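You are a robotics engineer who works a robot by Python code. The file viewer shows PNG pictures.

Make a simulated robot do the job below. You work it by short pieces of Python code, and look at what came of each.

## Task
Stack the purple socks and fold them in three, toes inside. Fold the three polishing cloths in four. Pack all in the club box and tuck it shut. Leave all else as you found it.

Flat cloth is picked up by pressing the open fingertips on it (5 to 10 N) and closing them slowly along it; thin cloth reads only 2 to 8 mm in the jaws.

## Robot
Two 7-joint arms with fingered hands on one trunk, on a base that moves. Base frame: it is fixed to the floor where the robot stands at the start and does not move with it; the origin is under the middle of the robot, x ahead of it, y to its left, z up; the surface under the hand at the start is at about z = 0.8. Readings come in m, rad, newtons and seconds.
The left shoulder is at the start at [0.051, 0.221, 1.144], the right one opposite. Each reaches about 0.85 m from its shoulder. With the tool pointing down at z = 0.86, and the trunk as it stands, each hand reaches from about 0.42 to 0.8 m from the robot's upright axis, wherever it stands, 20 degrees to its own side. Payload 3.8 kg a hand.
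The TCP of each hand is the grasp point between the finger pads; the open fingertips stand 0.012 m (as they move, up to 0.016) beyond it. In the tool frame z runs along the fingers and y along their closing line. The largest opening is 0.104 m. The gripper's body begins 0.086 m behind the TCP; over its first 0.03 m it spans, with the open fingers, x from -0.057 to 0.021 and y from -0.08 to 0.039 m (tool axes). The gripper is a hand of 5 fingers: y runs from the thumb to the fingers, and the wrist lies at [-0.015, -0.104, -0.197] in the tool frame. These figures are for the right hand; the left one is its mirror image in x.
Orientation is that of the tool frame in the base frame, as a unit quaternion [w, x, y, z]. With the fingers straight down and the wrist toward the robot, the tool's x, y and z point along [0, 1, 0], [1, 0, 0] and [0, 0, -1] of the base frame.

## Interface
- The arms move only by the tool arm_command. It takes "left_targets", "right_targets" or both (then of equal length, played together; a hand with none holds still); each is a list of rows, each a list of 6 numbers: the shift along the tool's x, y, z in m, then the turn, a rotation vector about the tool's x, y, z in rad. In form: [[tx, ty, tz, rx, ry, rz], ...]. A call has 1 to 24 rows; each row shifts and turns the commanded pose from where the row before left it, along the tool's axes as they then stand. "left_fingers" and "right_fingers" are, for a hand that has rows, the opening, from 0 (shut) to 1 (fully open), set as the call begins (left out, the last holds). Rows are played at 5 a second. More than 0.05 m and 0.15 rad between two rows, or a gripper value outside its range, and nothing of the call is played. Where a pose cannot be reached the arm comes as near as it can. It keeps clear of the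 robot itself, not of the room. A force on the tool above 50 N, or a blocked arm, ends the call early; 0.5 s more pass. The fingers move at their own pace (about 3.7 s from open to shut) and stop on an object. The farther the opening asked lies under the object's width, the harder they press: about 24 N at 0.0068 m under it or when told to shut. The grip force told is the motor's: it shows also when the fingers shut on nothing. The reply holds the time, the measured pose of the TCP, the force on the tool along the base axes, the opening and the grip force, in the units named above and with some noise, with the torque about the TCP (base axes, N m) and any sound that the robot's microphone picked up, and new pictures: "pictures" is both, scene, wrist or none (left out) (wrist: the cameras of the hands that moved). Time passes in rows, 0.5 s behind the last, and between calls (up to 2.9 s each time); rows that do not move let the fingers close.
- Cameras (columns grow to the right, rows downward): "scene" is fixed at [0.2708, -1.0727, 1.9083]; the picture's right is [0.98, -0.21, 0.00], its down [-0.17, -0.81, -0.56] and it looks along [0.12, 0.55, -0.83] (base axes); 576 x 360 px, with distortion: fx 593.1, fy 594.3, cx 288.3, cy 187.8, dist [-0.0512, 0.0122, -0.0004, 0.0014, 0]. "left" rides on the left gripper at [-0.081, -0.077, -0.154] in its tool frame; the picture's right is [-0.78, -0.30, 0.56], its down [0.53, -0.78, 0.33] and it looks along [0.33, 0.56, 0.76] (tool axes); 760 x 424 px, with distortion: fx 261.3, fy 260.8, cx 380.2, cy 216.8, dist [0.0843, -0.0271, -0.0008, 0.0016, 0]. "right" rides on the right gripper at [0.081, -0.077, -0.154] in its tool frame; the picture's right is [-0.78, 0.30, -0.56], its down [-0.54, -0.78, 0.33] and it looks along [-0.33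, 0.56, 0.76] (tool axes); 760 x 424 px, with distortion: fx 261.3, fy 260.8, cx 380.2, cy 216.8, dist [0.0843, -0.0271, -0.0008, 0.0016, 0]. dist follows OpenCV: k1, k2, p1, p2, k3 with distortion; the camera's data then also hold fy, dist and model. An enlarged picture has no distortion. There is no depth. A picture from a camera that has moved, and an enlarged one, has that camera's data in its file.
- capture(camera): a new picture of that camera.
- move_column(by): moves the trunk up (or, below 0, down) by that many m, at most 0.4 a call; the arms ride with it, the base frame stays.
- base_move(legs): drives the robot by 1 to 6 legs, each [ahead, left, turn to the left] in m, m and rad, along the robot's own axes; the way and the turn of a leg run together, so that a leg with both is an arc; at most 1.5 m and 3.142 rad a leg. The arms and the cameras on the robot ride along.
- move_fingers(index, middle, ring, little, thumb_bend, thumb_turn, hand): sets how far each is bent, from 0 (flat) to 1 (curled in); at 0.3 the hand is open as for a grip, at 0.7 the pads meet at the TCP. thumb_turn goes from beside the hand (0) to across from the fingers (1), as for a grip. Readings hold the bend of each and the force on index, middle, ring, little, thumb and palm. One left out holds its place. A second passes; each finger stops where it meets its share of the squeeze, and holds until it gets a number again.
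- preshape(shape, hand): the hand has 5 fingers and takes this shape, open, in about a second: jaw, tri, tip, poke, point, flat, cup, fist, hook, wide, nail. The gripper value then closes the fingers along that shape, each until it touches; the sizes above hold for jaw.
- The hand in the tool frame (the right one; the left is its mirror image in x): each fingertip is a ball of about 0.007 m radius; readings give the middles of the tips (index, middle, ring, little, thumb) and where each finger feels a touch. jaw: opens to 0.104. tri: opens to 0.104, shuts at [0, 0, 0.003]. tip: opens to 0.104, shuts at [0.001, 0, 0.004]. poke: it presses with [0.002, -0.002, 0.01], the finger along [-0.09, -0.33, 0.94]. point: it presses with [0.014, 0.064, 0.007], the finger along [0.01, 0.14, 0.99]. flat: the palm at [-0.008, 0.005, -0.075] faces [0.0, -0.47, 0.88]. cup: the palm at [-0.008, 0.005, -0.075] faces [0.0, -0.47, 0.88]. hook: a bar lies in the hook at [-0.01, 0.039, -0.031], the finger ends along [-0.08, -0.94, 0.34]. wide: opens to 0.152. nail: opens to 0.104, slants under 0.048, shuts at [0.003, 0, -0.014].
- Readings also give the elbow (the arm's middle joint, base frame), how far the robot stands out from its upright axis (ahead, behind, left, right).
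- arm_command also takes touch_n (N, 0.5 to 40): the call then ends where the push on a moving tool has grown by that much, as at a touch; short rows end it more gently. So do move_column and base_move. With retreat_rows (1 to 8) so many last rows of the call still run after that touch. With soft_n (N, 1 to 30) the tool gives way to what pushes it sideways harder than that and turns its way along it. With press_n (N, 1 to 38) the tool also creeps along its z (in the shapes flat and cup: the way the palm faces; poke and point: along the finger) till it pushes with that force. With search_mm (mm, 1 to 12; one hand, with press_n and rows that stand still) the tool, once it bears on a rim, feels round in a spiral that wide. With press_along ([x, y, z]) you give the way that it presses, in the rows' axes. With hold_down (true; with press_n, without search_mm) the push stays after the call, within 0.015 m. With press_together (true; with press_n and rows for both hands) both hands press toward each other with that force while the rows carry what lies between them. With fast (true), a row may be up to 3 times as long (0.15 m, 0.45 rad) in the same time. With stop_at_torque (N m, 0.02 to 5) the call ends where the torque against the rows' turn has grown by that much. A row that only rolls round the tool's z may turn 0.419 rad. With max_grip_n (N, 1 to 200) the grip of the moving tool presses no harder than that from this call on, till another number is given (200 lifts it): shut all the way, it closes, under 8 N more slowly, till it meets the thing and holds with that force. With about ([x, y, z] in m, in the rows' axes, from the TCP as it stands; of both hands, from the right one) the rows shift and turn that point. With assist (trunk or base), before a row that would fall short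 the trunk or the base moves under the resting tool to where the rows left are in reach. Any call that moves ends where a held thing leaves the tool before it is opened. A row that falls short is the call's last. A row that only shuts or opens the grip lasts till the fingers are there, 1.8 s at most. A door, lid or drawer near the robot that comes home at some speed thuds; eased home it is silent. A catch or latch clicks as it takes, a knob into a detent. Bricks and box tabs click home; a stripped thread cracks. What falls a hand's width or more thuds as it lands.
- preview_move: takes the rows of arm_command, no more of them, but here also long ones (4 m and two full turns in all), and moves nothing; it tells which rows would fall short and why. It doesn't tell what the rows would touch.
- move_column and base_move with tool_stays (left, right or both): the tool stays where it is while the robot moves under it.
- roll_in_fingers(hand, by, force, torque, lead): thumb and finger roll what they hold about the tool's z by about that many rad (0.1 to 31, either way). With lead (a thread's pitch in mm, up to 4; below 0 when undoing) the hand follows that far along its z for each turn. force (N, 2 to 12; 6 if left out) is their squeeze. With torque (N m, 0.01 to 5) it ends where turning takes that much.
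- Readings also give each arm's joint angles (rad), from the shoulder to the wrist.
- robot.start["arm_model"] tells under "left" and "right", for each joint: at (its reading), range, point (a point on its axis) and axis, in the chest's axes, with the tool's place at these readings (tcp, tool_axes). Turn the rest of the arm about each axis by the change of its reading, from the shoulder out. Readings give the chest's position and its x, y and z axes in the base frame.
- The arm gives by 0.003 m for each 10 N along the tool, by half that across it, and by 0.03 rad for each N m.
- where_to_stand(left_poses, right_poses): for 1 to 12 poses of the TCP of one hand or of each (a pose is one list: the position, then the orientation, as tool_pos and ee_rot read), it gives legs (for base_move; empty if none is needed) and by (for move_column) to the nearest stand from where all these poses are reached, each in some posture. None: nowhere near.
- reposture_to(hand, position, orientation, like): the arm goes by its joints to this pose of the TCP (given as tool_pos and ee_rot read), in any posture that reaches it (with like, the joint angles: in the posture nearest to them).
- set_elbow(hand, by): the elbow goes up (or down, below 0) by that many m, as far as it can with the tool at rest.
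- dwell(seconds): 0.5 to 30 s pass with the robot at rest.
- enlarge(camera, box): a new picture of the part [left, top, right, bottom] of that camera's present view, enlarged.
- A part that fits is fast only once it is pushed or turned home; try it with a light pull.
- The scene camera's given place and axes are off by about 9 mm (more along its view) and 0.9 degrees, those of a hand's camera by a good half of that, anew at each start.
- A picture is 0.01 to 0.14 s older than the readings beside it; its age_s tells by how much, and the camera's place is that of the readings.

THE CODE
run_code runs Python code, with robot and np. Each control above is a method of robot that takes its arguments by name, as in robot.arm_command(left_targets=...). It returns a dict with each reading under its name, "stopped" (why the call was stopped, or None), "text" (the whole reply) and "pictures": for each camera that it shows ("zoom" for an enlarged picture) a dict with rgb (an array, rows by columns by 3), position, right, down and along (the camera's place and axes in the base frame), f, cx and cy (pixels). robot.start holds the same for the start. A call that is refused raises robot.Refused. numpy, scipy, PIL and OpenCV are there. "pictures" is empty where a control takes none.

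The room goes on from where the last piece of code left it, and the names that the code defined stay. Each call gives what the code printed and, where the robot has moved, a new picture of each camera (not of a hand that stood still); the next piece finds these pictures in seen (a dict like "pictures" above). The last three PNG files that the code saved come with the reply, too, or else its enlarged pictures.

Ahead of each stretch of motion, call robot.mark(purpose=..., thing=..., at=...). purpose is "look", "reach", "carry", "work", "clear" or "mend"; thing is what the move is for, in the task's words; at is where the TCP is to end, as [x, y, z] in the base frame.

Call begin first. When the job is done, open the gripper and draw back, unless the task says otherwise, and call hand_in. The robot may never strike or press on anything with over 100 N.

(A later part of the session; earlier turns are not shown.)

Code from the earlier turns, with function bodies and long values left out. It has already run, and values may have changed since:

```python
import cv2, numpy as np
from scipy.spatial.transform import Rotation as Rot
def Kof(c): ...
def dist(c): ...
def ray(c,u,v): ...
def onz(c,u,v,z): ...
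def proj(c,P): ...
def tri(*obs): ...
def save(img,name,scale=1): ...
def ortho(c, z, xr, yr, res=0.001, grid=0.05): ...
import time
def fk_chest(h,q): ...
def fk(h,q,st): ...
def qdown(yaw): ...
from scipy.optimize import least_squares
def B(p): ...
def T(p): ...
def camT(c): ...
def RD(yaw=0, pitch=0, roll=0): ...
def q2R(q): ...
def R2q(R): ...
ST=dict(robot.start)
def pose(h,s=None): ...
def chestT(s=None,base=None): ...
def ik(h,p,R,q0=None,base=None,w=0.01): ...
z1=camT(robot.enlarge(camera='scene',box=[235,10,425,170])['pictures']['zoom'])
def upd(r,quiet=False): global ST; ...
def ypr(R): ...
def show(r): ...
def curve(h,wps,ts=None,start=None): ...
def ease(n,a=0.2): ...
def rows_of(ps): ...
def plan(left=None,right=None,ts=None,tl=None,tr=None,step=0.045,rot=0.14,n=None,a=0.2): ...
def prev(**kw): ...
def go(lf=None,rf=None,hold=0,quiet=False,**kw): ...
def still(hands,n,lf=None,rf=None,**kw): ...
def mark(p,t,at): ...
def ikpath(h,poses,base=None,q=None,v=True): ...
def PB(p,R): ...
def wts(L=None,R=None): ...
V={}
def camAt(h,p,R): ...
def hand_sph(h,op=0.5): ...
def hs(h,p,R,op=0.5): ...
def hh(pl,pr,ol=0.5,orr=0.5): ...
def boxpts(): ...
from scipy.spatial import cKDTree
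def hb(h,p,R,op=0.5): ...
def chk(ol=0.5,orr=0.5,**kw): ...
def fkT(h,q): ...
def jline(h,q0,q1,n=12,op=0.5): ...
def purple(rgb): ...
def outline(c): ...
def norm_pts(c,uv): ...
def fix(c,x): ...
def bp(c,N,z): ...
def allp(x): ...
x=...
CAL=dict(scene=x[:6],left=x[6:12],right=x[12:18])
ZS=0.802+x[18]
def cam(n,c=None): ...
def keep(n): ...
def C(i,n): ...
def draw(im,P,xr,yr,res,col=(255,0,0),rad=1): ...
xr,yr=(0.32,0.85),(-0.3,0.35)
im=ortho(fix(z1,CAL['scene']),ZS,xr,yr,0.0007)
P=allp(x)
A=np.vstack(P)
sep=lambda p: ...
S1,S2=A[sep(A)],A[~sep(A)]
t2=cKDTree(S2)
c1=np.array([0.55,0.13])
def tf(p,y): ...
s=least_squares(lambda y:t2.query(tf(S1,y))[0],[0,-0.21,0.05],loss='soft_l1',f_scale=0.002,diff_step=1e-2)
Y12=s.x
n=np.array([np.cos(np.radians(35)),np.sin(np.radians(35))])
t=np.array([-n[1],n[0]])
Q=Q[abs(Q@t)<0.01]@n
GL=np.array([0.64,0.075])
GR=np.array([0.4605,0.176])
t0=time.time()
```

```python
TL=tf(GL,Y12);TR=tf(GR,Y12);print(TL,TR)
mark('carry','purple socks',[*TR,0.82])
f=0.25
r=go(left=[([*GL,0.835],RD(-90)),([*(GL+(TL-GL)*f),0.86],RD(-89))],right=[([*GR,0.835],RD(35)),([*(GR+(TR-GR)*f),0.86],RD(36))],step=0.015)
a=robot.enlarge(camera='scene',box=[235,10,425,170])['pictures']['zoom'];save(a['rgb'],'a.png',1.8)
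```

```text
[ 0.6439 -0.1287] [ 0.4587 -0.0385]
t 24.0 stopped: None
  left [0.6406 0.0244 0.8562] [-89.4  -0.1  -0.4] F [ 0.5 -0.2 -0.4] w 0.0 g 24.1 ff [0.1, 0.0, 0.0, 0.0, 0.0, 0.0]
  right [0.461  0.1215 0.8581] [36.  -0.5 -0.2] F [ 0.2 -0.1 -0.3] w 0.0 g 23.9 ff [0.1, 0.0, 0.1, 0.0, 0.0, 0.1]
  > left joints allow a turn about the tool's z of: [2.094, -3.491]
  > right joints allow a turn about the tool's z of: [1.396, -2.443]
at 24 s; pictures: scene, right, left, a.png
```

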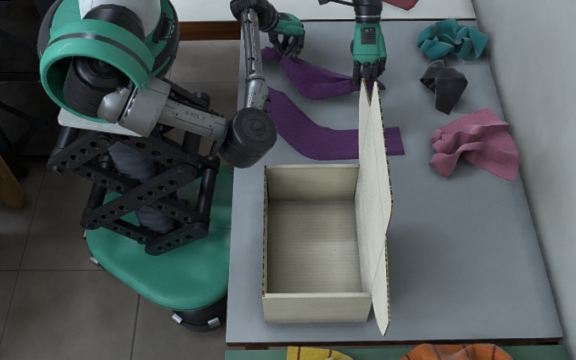

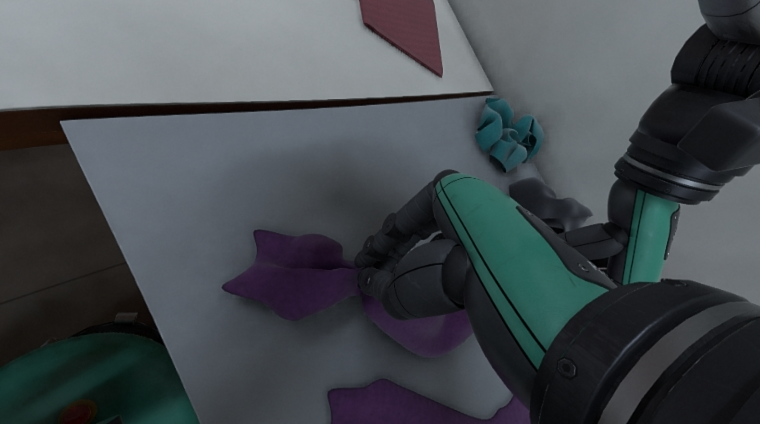

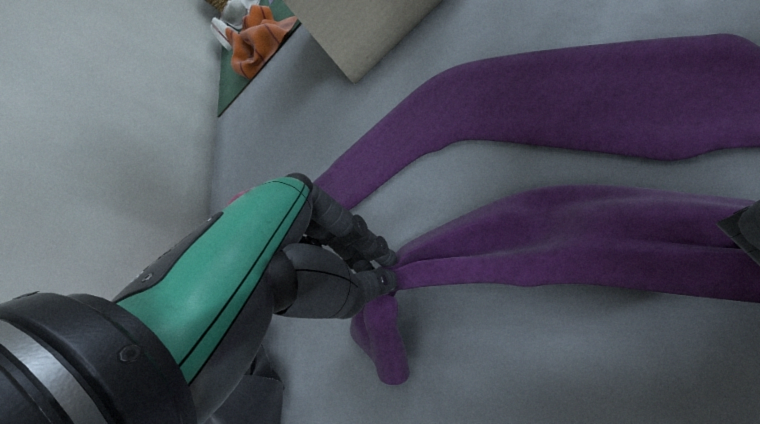

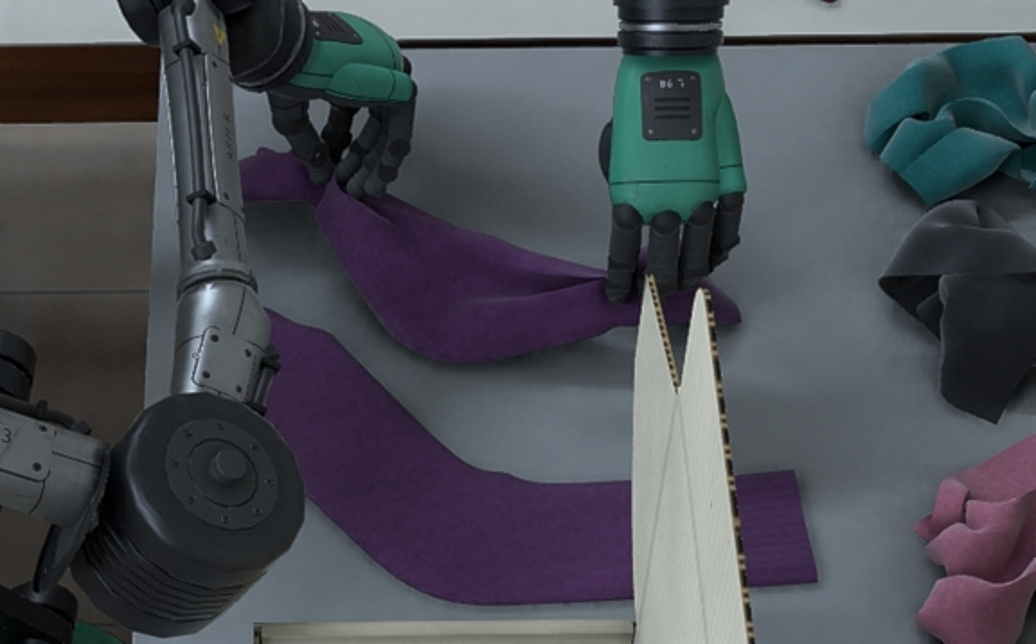

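```python
keep(5);za=cam('scene',a)
print('heel',tri((za,440/1.8,360/1.8),(C(5,'right'),437,356),(C(5,'left'),575,186)))
print('cuff',tri((za,738/1.8,320/1.8),(C(5,'left'),352,322)))
print('toe',onz(C(5,'right'),223,287,0.8),onz(C(5,'right'),223,287,0.82),onz(C(5,'right'),255,232,0.8),onz(C(5,'right'),255,232,0.82))
print('wing top tip',tri((C(3,'right'),436,22),(C(4,'right'),511,129),(C(0,'scene'),363.3,78.5)))
print('wing low',tri((C(3,'right'),384,88),(C(1,'left'),328,84)))
print('lid top L',tri((C(3,'right'),617,107),(C(4,'right'),686,223),(C(0,'scene'),372.5,107)))
print('hinge L',tri((C(0,'right'),383,9),(C(1,'left'),505,50)))
print('FL top outer',tri((C(0,'right'),211,73),(C(3,'right'),298,384),(C(0,'scene'),264.5,165.5)))
print('FL bottom',tri((C(0,'right'),202,180),(C(3,'right'),259,371),(C(1,'left'),723,307),(C(5,'left'),354,81)))
print('FR bottom',tri((C(0,'right'),427,364),(C(1,'right'),333,265),(C(0,'scene'),264.5,321.5)))
print('FR top',tri((C(1,'right'),389,239),(C(0,'scene'),262.3,296)))
print('hinge R',tri((C(0,'right'),545,206),(C(1,'right'),419,110)))
print('wing R corner',tri((C(0,'right'),700,251),(C(1,'right'),537,124.5)))
```

```text
heel (array([0.5171, 0.0155, 0.7997]), [0.0124, 0.0029, 0.0137])
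cuff (array([0.7139, 0.0359, 0.8035]), [0.0015, 0.0015])
toe [0.3803 0.1629 0.8   ] [0.3777 0.1614 0.82  ] [0.4138 0.1921 0.8   ] [0.4081 0.188  0.82  ]
wing top tip (array([ 0.6201, -0.1768,  1.0622]), [0.001, 0.0011, 0.0004])
wing low (array([ 0.6145, -0.177 ,  1.0055]), [0.0008, 0.0008])
lid top L (array([ 0.6223, -0.2933,  1.1099]), [0.001, 0.0004, 0.0007])
hinge L (array([ 0.6168, -0.2854,  0.9201]), [0.002, 0.002])
FL top outer (array([ 0.423 , -0.2802,  0.9194]), [0.0017, 0.0014, 0.0005])
FL bottom (array([ 0.471 , -0.2742,  0.7974]), [0.0471, 0.0488, 0.0491, 0.1421])
FR bottom (array([ 0.4223, -0.568 ,  0.7982]), [0.0018, 0.0013, 0.0012])
FR top (array([ 0.4236, -0.5672,  0.9183]), [0.001, 0.001])
hinge R (array([ 0.6112, -0.5558,  0.9197]), [0.0002, 0.0002])
wing R corner (array([ 0.6124, -0.6677,  1.0013]), [0.0002, 0.0002])
at 24 s; pictures: none, as the robot has not moved
```

```python
BX=dict(u0=0.422,u1=0.616,v0=-0.568,v1=-0.28,zt=0.92)
def boxpts():
    P=[];b=BX
    for z in np.linspace(0.8,b['zt'],13):
        for u in np.linspace(b['u0'],b['u1'],21): P+=[[u,b['v0'],z],[u,b['v0']+.012,z],[u,b['v1'],z],[u,b['v1']-.012,z]]
        for v in np.linspace(b['v0'],b['v1'],29): P+=[[b['u0'],v,z],[b['u1'],v,z]]
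    for z in np.arange(b['zt'],b['zt']+0.3,0.008):
        w=np.interp(z,[0.92,0.95,1.003,1.062,1.11],[0,0.05,0.104,0.104,0])
        for v in np.linspace(b['v0']-w,b['v1']+w,50): P.append([b['u1'],v,z])
    return np.array(P)
BT=cKDTree(boxpts())
ax=(TL-TR)/np.linalg.norm(TL-TR);nh=np.array([ax[1],-ax[0]]);print(ax,nh)
Lw=[([0.643,-0.05,0.885],RD(-88,12)),([*(TL+nh*0.018+ax*0.008),0.878],RD(-86.6,20)),([*(TL+nh*0.012+ax*0.004),0.85],RD(-86.6,10))]
Rw=[([0.458,0.045,0.885],RD(37)),([*(TR+nh*0.018-ax*0.008),0.878],RD(38.4)),([*(TR+nh*0.012-ax*0.004),0.85],RD(38.4))]
kw=dict(left=Lw,right=Rw,ts=[0.35,0.75,1],step=0.022)
chk(0,0,**kw);r=prev(**kw)
if 'every row' in r['text']:
    r=go(**kw)
    a=robot.enlarge(camera='scene',box=[235,40,425,170])['pictures']['zoom'];save(a['rgb'],'a.png',1.8)
```

```text
[ 0.8992 -0.4376] [-0.4376 -0.8992]
hand-hand [0.043, 0.043, 0.042, 0.041, 0.04, 0.039, 0.038, 0.038, 0.038, 0.039, 0.04, 0.042, 0.043, 0.044, 0.044, 0.043, 0.042, 0.041, 0.041, 0.041]
min box L 0.039 R 0.155 min z L 0.836 R 0.837
19 rows: every row is in reach
left fingertips at the last pose, as now bent (base frame): [[0.595, -0.271, 0.847], [0.613, -0.27, 0.848], [0.629, -0.27, 0.85], [0.645, -0.27, 0.863], [0.603, -0.258, 0.845]]
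right fingertips at the last pose, as now bent (base frame): [[0.431, -0.129, 0.845], [0.439, -0.143, 0.846], [0.444, -0.16, 0.849], [0.452, -0.173, 0.861], [0.425, -0.14, 0.846]]
t 29.0 stopped: None
  left [ 0.6436 -0.1411  0.8509] [-86.3  10.4   0.4] F [-0.5  0.4 -0.2] w 0.0 g 24.0 ff [0.1, 0.0, 0.0, 0.1, 0.0, 0.1]
  right [ 0.4501 -0.0471  0.8488] [38.5  0.2  0.1] F [ 0.9 -0.4 -0.1] w 0.0 g 24.5 ff [0.1, 0.0, 0.0, 0.0, 0.1, 0.1]
  > left joints allow a turn about the tool's z of: [1.047, -0.349]
  > right joints allow a turn about the tool's z of: [1.92, -3.84]
at 29 s; pictures: scene, right, left, a.png
```

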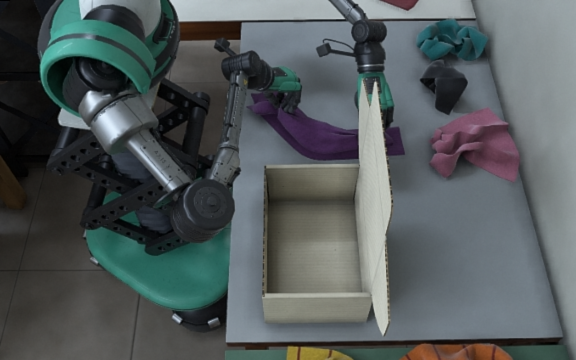

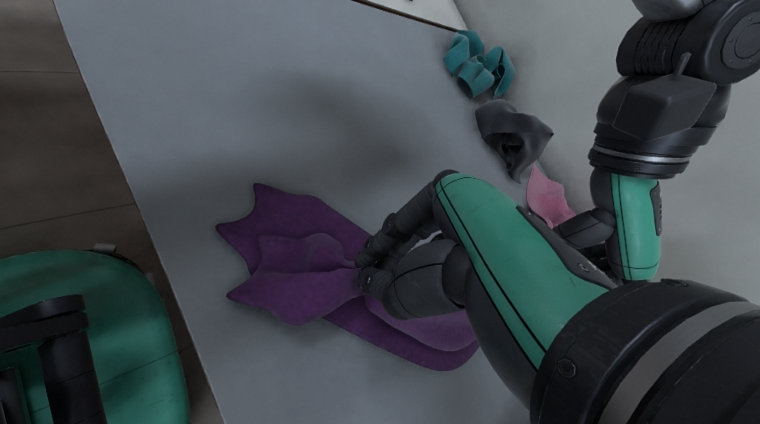

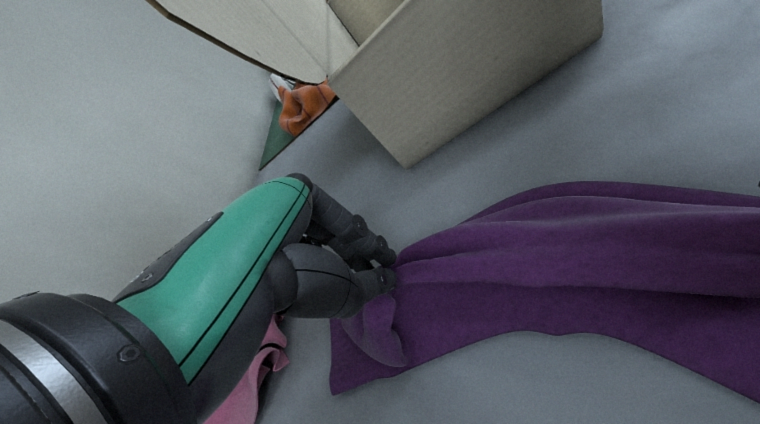

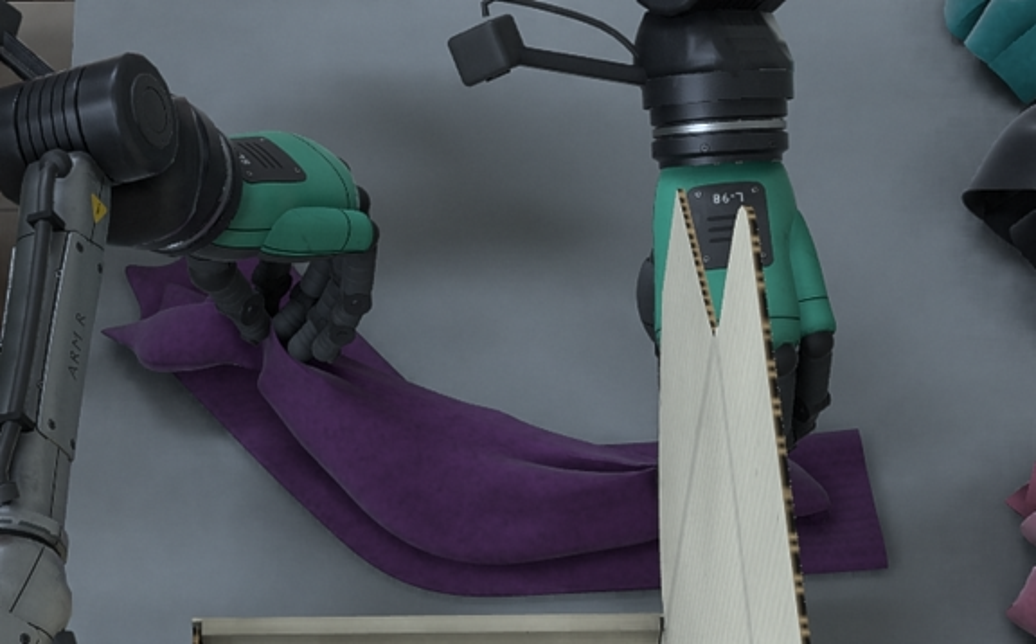

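```python
keep(6);za=cam('scene',a)
b=robot.enlarge(camera='left',box=[290,240,490,410])['pictures']['zoom'];save(b['rgb'],'b.png',1.4)
print('cuff R corner',tri((za,828/1.8,510/1.8),(C(6,'left'),342,322)))
print('cuff L',onz(C(6,'left'),405,366,0.803))
print('toe spike',tri((za,103/1.8,333/1.8),(C(6,'right'),226,295)),'low',tri((za,127/1.8,267/1.8),(C(6,'right'),216,226)))
print('heel',onz(za,470/1.8,562/1.8,0.805),onz(C(6,'left'),580,197,0.805))
```

```text
cuff R corner (array([ 0.7176, -0.1355,  0.8077]), [0.0013, 0.0013])
cuff L [ 0.6645 -0.0871  0.803 ]
toe spike (array([ 0.368 , -0.0144,  0.7984]), [0.0008, 0.0008]) low (array([0.3785, 0.0347, 0.7931]), [0.0005, 0.0005])
heel [ 0.5464 -0.1637  0.805 ] [ 0.514 -0.147  0.805]
at 29 s; pictures: b.png
```

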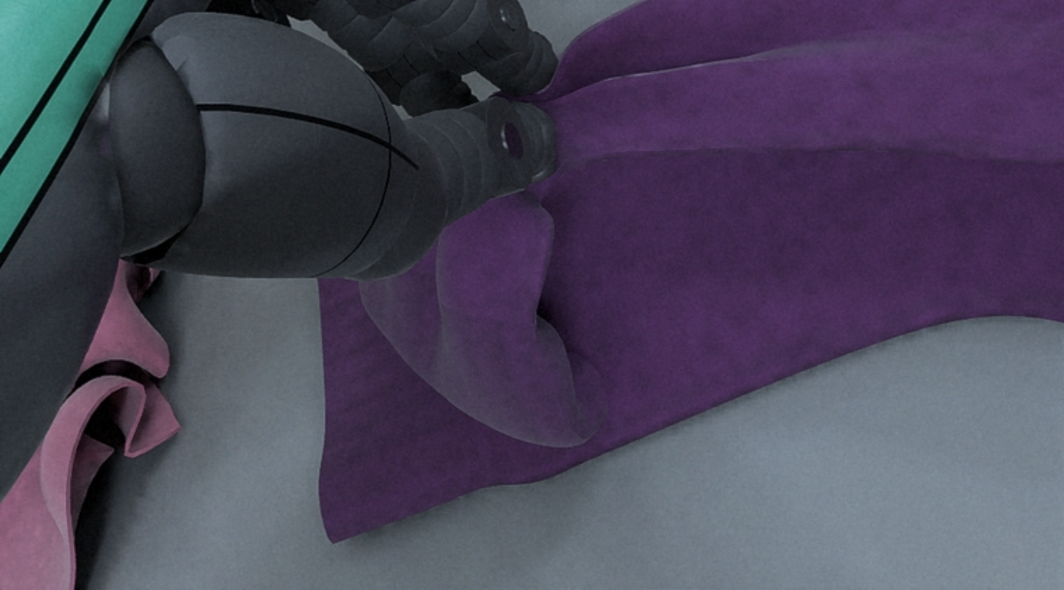

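```python
mark('mend','purple socks',[0.715,-0.126,0.908])
Lw=[([0.665,-0.132,0.9],RD(-86,8)),([0.712,-0.126,0.908],RD(-86,0,0))]
Rw=[([0.47,-0.052,0.885],RD(38)),([0.515,-0.06,0.893],RD(36))]
kw=dict(left=Lw,right=Rw,step=0.018)
chk(0,0,**kw);r=prev(**kw)
if 'every row' in r['text']:
    r=go(**kw)
    a=robot.enlarge(camera='scene',box=[235,40,425,170])['pictures']['zoom'];save(a['rgb'],'a.png',1.8)
    b=robot.enlarge(camera='left',box=[270,220,510,420])['pictures']['zoom'];save(b['rgb'],'b.png',1.4)
```

```text
hand-hand [0.042, 0.042, 0.045, 0.049, 0.054, 0.056, 0.061, 0.065, 0.067]
min box L 0.037 R 0.097 min z L 0.837 R 0.836
8 rows: every row is in reach
left fingertips at the last pose, as now bent (base frame): [[0.664, -0.27, 0.903], [0.684, -0.27, 0.904], [0.699, -0.269, 0.907], [0.715, -0.272, 0.92], [0.673, -0.258, 0.904]]
right fingertips at the last pose, as now bent (base frame): [[0.494, -0.154, 0.889], [0.5, -0.168, 0.89], [0.504, -0.186, 0.893], [0.511, -0.199, 0.905], [0.487, -0.165, 0.891]]
t 31.4 stopped: None
  left [ 0.7111 -0.1267  0.9079] [-86.1  -0.5   0.1] F [-0.5  0.3 -0.6] w 0.0 g 23.7 ff [0.0, 0.0, 0.1, 0.0, 0.0, 0.0]
  right [ 0.5148 -0.0601  0.8928] [36.2  0.2 -0.1] F [ 0.  -0.2 -0.1] w 0.0 g 24.2 ff [0.0, 0.0, 0.1, 0.0, 0.0, 0.1]
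  > left joints allow a turn about the tool's z of: [0.175, -2.443]
  > right joints allow a turn about the tool's z of: [2.094, -3.665]
at 32 s; pictures: scene, right, left, a.png, b.png
```

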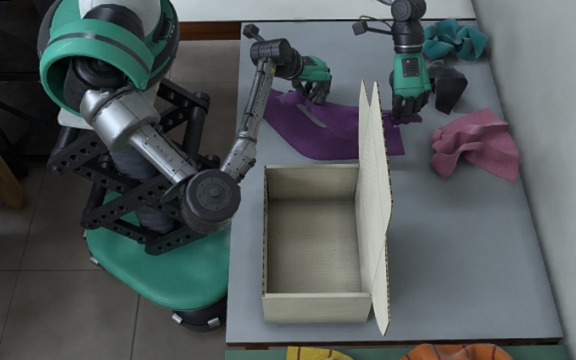

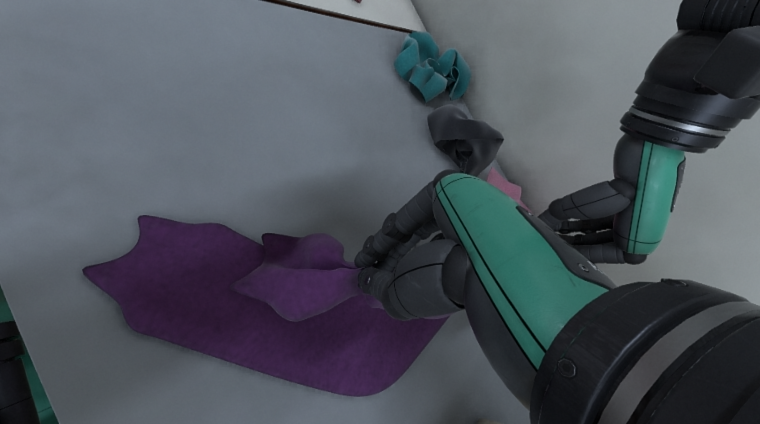

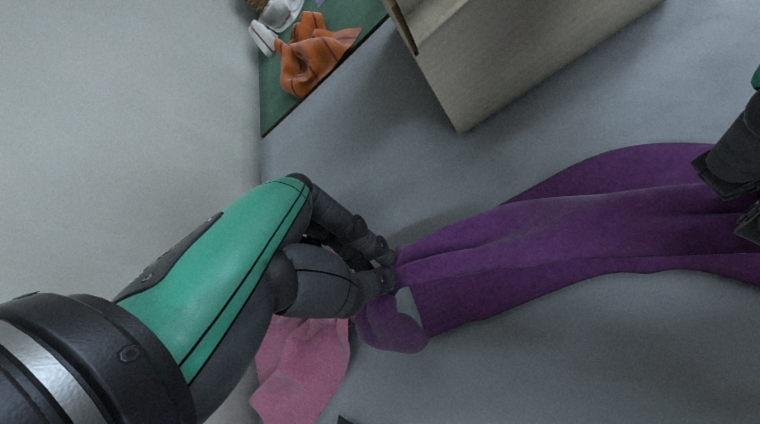

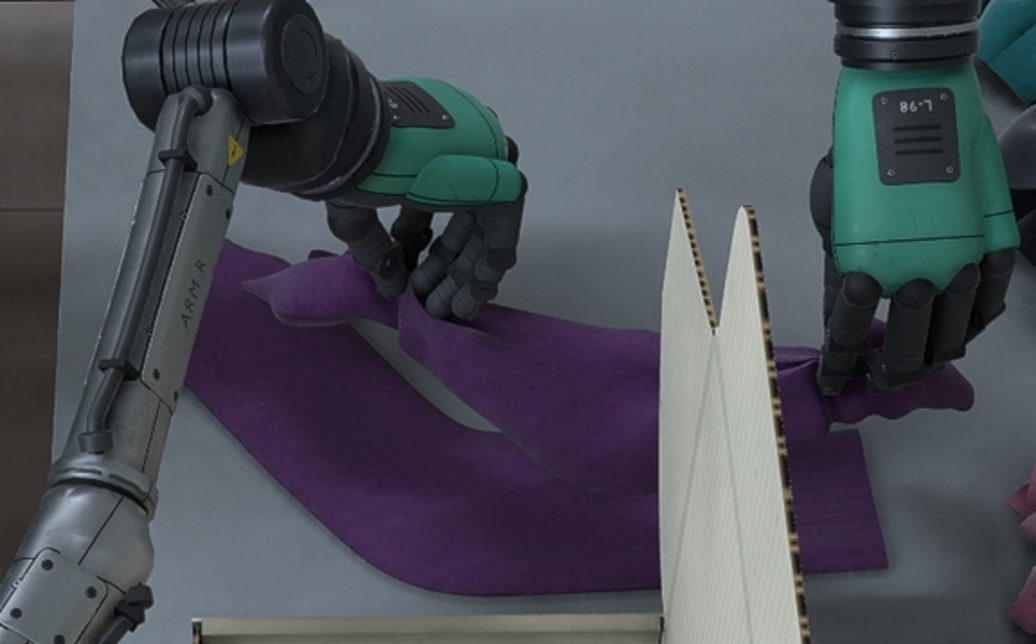

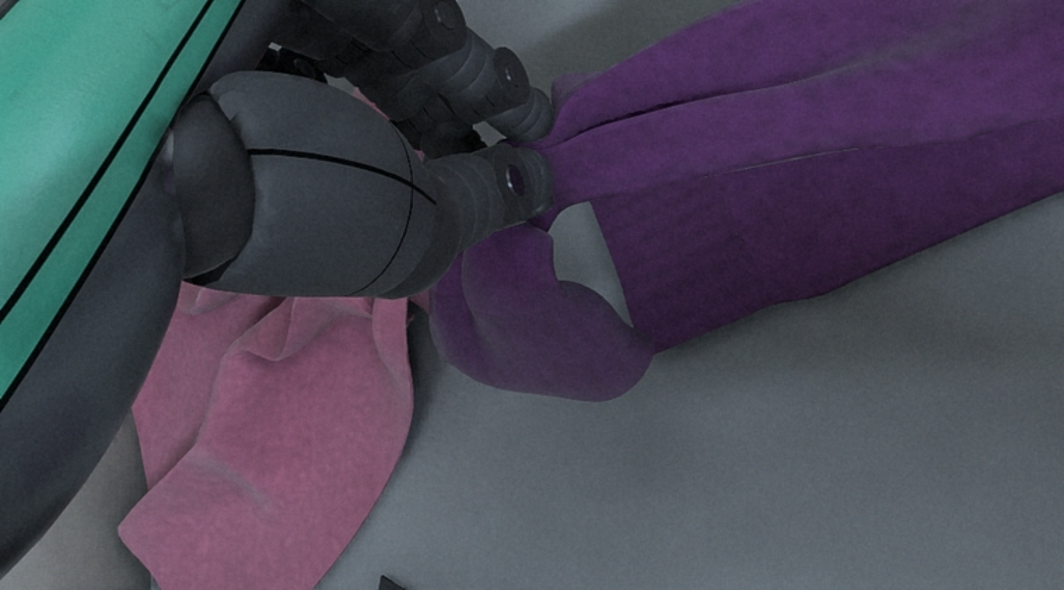

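```python
keep(7);za=cam('scene',a);zb=cam('left',b)
print('cuff far',tri((za,972/1.8,402/1.8),(zb,432/1.4,320/1.4)))
print('toe spike',tri((za,243/1.8,285/1.8),(C(7,'right'),234,287)))
c=robot.enlarge(camera='scene',box=[375,85,435,135])['pictures']['zoom'];save(c['rgb'],'a.png',1.8)
im=np.clip((b['rgb'].astype(float)-30)*2.2,0,255);save(im,'b.png',1.4)
```

```text
cuff far (array([ 0.7807, -0.1073,  0.8512]), [0.0004, 0.0004])
toe spike (array([ 0.4395, -0.022 ,  0.8412]), [0.0002, 0.0002])
at 32 s; pictures: a.png, b.png
```

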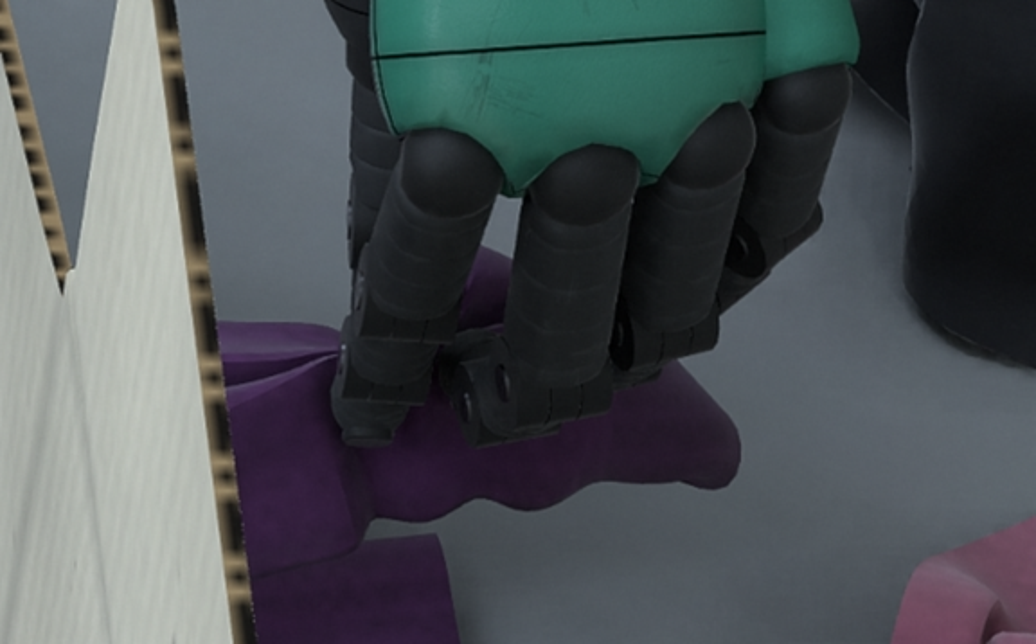

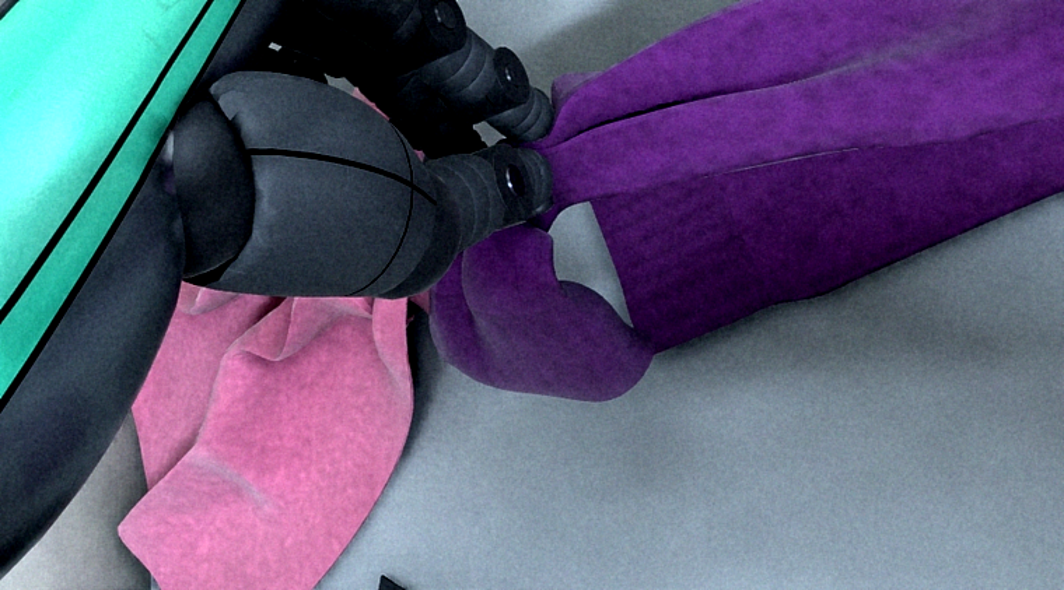

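```python
mark('carry','purple socks',[*TL,0.818])
Lw=[([0.685,-0.134,0.862],RD(-86.6)),([0.652,-0.132,0.833],RD(-86.6)),([*TL,0.821],RD(-86.6))]
Rw=[([0.485,-0.062,0.872],RD(38)),([0.452,-0.042,0.848],RD(38.4)),([*TR,0.82],RD(38.4))]
kw=dict(left=Lw,right=Rw,step=0.016,ts=[0.4,0.75,1])
r=go(**kw)
mark('clear','purple socks',[*TL,0.818])
r=still(['left','right'],12,lf=0.5,rf=0.5,press_n=2.5)
a=robot.enlarge(camera='scene',box=[235,40,425,170])['pictures']['zoom'];save(a['rgb'],'a.png',1.8)
```

```text
t 34.9 stopped: None
  left [ 0.6447 -0.1293  0.8208] [-86.6  -0.    0.1] F [0.5 0.  0.6] w 0.0 g 24.1 ff [0.1, 0.0, 0.1, 0.0, 0.0, 0.0]
  right [ 0.4586 -0.0382  0.8203] [38.3 -0.   0.3] F [-0.3 -0.1  0.4] w 0.0 g 24.2 ff [0.0, 0.1, 0.0, 0.1, 0.0, 0.0]
  > left joints allow a turn about the tool's z of: [0.698, -2.793]
  > right joints allow a turn about the tool's z of: [1.047, -3.84]
t 38.5 stopped: None
  left [ 0.6443 -0.1296  0.8158] [-86.6   0.2   0.2] F [0.2 0.2 3. ] w 0.0516 g 0.1 ff [0.0, 0.0, 0.0, 0.1, 0.1, 0.1]
  right [ 0.4584 -0.0381  0.8133] [38.3  0.1  0.1] F [-0.  -0.3  1.5] w 0.0516 g 0.1 ff [0.0, 0.0, 0.0, 0.1, 0.0, 0.0]
  > left joints allow a turn about the tool's z of: [0.698, -2.793]
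  > right joints allow a turn about the tool's z of: [1.047, -3.84]
at 38 s; pictures: scene, right, left, a.png
```

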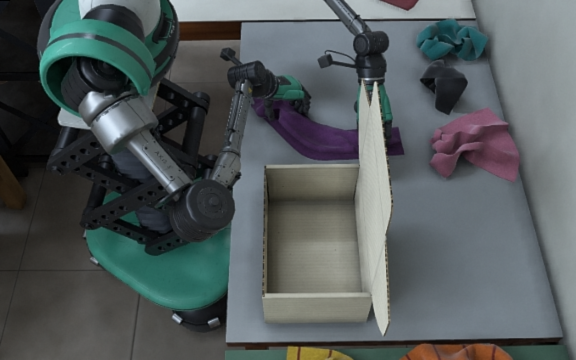

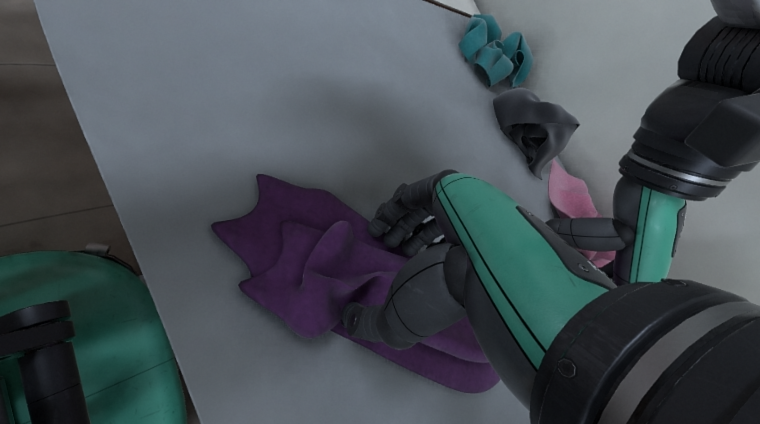

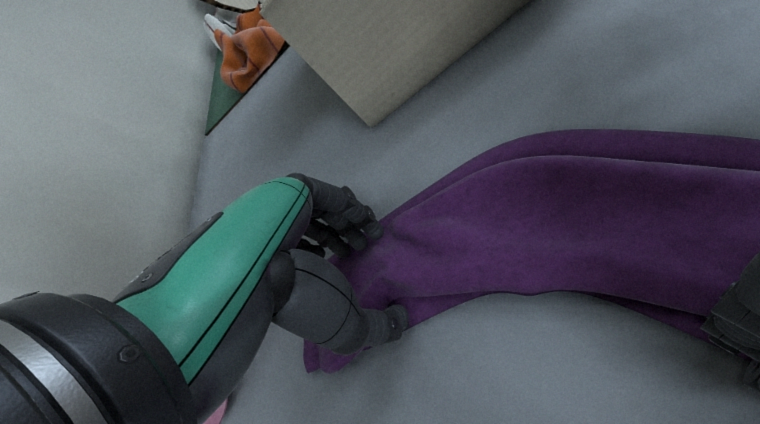

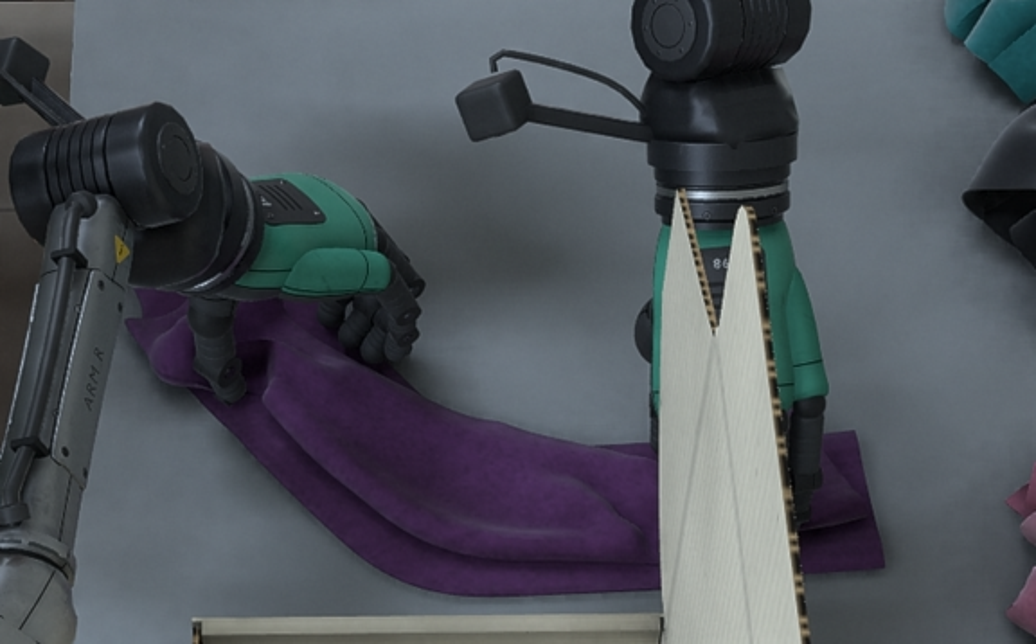

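```python
mark('clear','purple socks',[0.55,0.08,0.9])
Lw=[([0.644,-0.125,0.85],RD(-86)),([0.62,-0.02,0.895],RD(-75)),([0.53,0.1,0.9],RD(-55))]
Rw=[([0.4584,-0.038,0.85],RD(38)),([0.47,-0.08,0.9],RD(32)),([0.49,-0.17,0.93],RD(25))]
kw=dict(left=Lw,right=Rw,step=0.035,ts=[0.2,0.6,1])
chk(**kw);r=prev(**kw)
if 'every row' in r['text']:
    r=go(**kw)
    a=robot.enlarge(camera='scene',box=[235,60,425,175])['pictures']['zoom'];save(a['rgb'],'a.png',1.8)
```

```text
hand-hand [0.046, 0.046, 0.046, 0.045, 0.044, 0.044, 0.051, 0.06, 0.076, 0.084, 0.093, 0.116, 0.151, 0.177, 0.187]
min box L 0.051 R 0.057 min z L 0.803 R 0.800
14 rows: every row is in reach
left fingertips at the last pose, as now bent (base frame): [[0.548, -0.039, 0.895], [0.563, -0.032, 0.895], [0.578, -0.026, 0.898], [0.594, -0.022, 0.911], [0.526, 0.025, 0.897]]
right fingertips at the last pose, as now bent (base frame): [[0.478, -0.25, 0.925], [0.482, -0.267, 0.925], [0.487, -0.283, 0.929], [0.491, -0.296, 0.941], [0.414, -0.272, 0.926]]
t 41.7 stopped: None
  left [0.5301 0.101  0.8991] [-55.1  -0.2  -0.3] F [ 0.3 -0.  -0.5] w 0.052 g 0.1 ff [0.0, 0.1, 0.1, 0.0, 0.0, 0.0]
  right [ 0.4911 -0.1705  0.9292] [25.2 -0.2  0. ] F [-0.   0.1 -0.2] w 0.0524 g 0.1 ff [0.1, 0.1, 0.1, 0.0, 0.0, 0.1]
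  > left joints allow a turn about the tool's z of: [3.316, -2.443]
  > right joints allow a turn about the tool's z of: [1.92, -3.84]
at 42 s; pictures: scene, right, left, a.png
```

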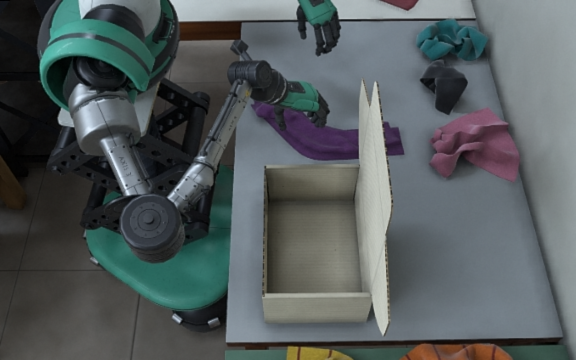

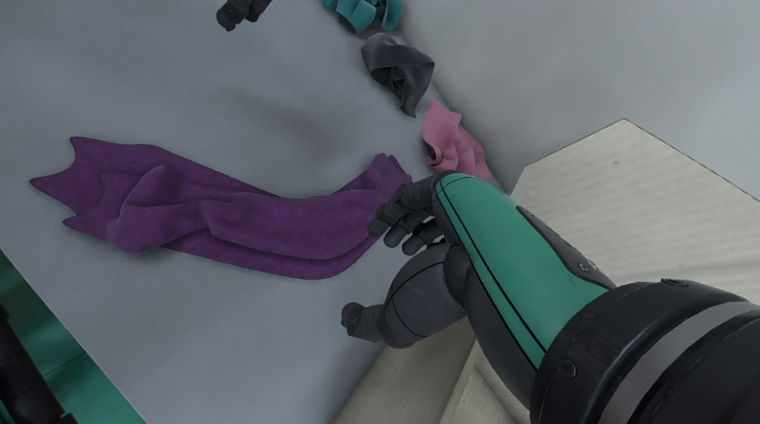

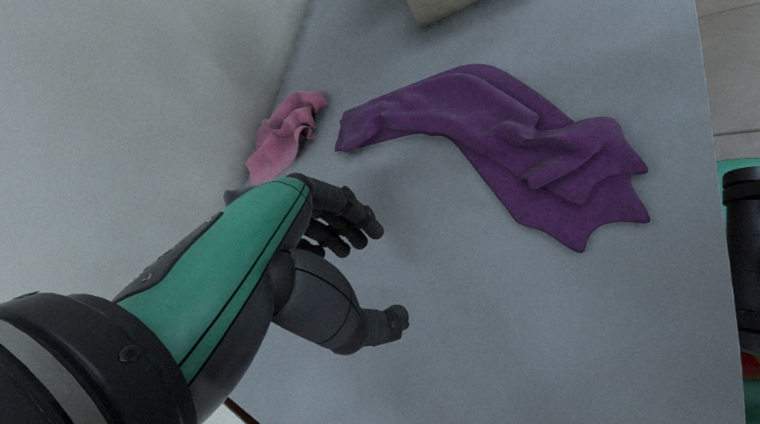

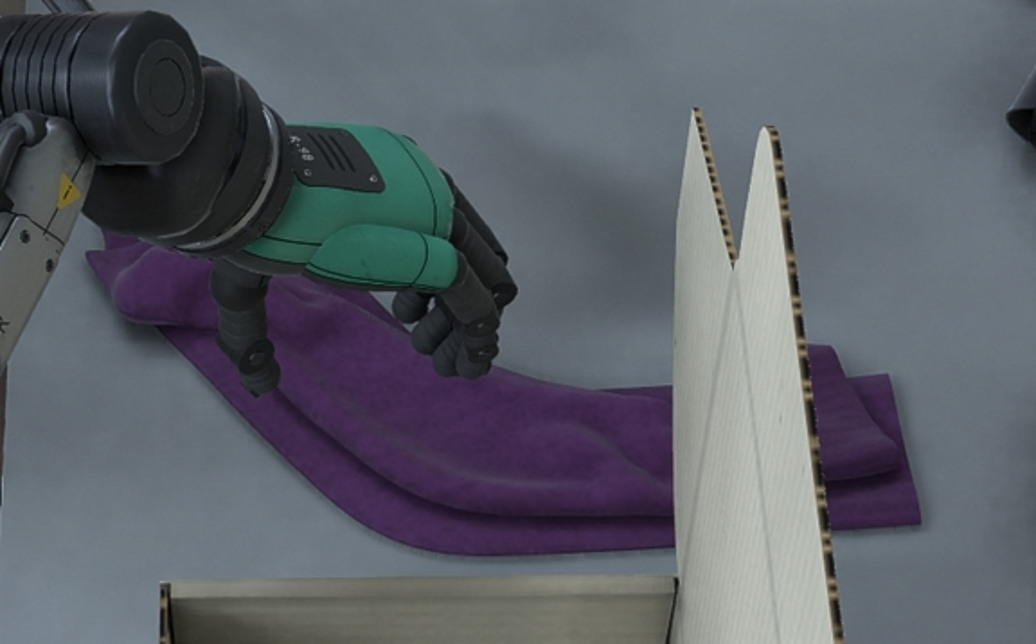

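```python
keep(8);za=cam('scene',a)
def bright(rgb,g=1.8,o=15): return np.clip((np.asarray(rgb).astype(float)-o)*g,0,255).astype(np.uint8)
b=robot.enlarge(camera='left',box=[325,50,665,260])['pictures']['zoom'];zb=cam('left',b)
c=robot.enlarge(camera='right',box=[20,110,420,300])['pictures']['zoom'];zc=cam('right',c)
save(bright(b['rgb']),'a.png',1.6);save(bright(c['rgb']),'b.png',1.6)
xr,yr=(0.34,0.78),(-0.22,0.1)
save(np.hstack([bright(ortho(k,0.805,xr,yr,0.0006)) for k in (zb,zc)]),'c.png')
```

```text
at 42 s; pictures: a.png, b.png, c.png
```

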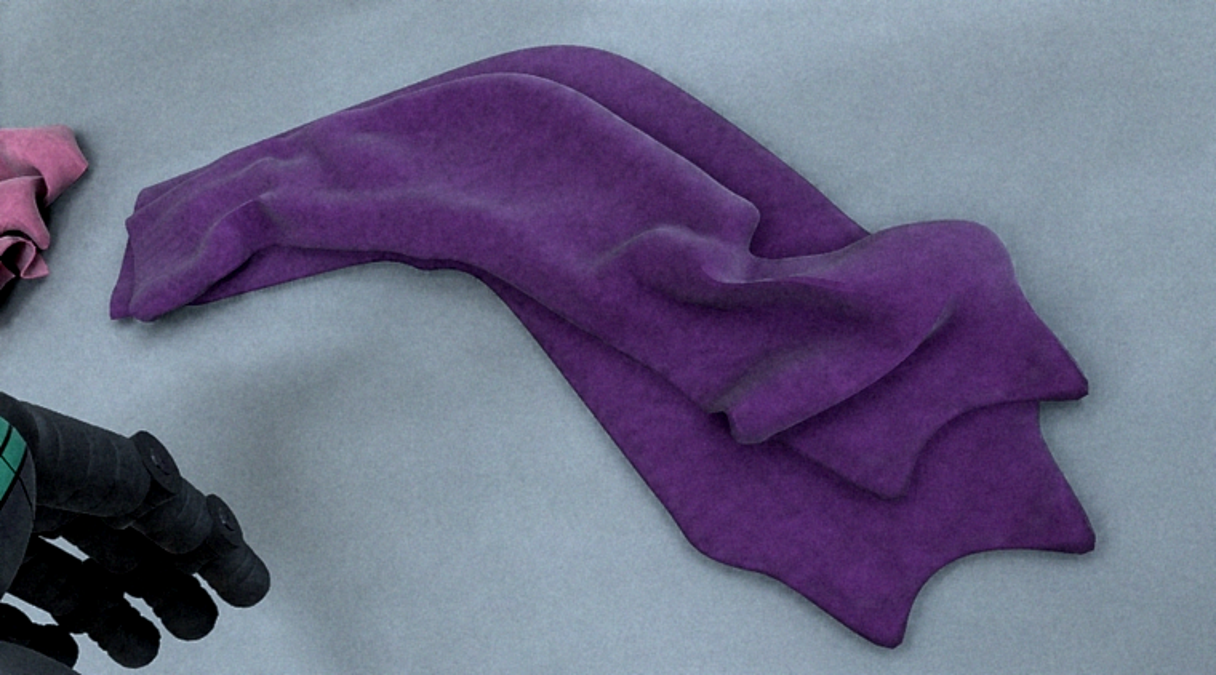

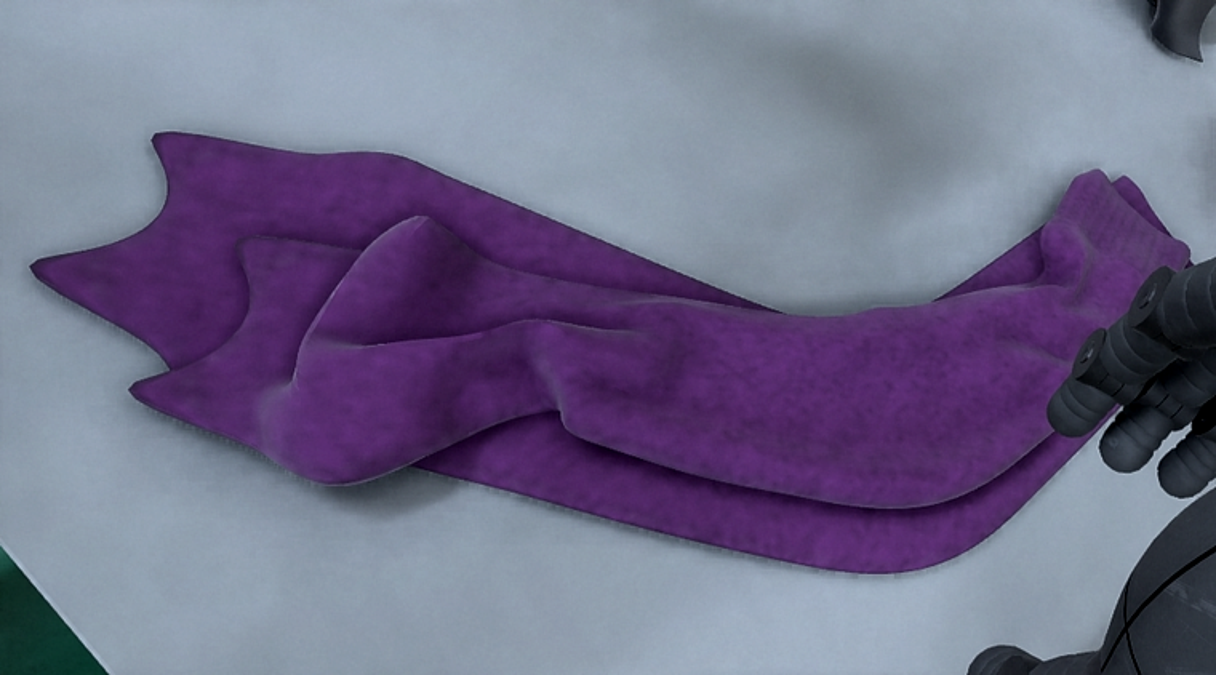

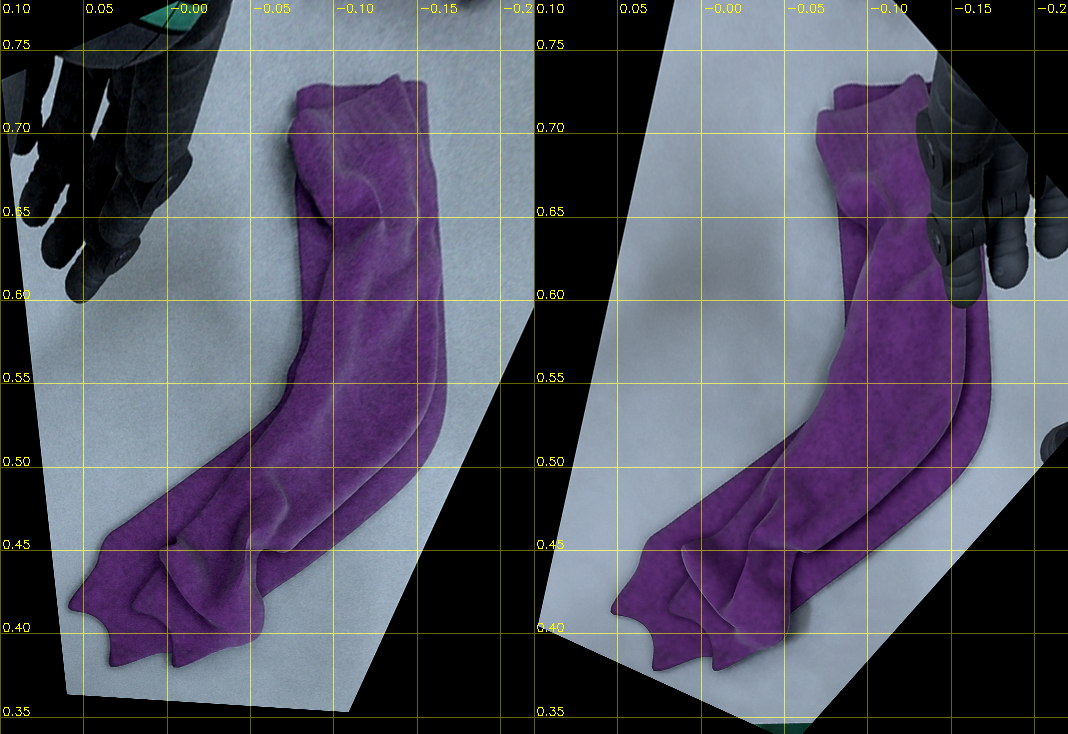

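```python
mark('reach','purple socks',[0.53,0.1,0.9])
r=upd(robot.move_column(by=0.07,tool_stays='both'))
print(ST['chest position'],ST['chest axes'],ST['trunk travel left (down, up)'])
r=upd(robot.preshape(shape='tip',hand='left'))
print(ST['left_fingertips'],ST['left_bend'])
```

```text
t 43.5 stopped: None
  left [0.5305 0.1008 0.8983] [-55.2  -0.3  -0.4] F [ 0.4 -0.2 -0.5] w 0.052 g 0.2 ff [0.0, 0.0, 0.0, 0.0, 0.0, 0.0]
  right [ 0.4904 -0.1695  0.9279] [25.4 -0.2  0. ] F [ 0.1 -0.1 -0.5] w 0.0524 g 0.0 ff [0.0, 0.0, 0.1, 0.0, 0.1, 0.1]
[0.0839, -0.0511, 1.2195] [[0.9575, -0.279, -0.0737], [0.2798, 0.9601, 0.0], [0.0707, -0.0206, 0.9973]] [-0.292, 0.164]
t 44.4 stopped: None
  left [0.5307 0.1009 0.8992] [-55.2  -0.3  -0.3] F [ 0.5 -0.2 -0.3] w 0.091 g 0.0 ff [0.1, 0.0, 0.0, 0.0, 0.0, 0.1]
  right [ 0.4905 -0.1697  0.9285] [25.2 -0.2  0. ] F [ 0.2 -0.1 -0.4] w 0.0524 g 0.0 ff [0.0, 0.0, 0.0, 0.1, 0.1, 0.1]
[[-0.0005, 0.0588, 0.0025], [0.0096, -0.0038, -0.0451], [0.0253, -0.0071, -0.0523], [0.0357, -0.0086, -0.057], [-0.0001, -0.0588, 0.0017]] [0.32, 0.91, 0.93, 0.93, 0.34, 0.98]
at 44 s; pictures: scene, left
```

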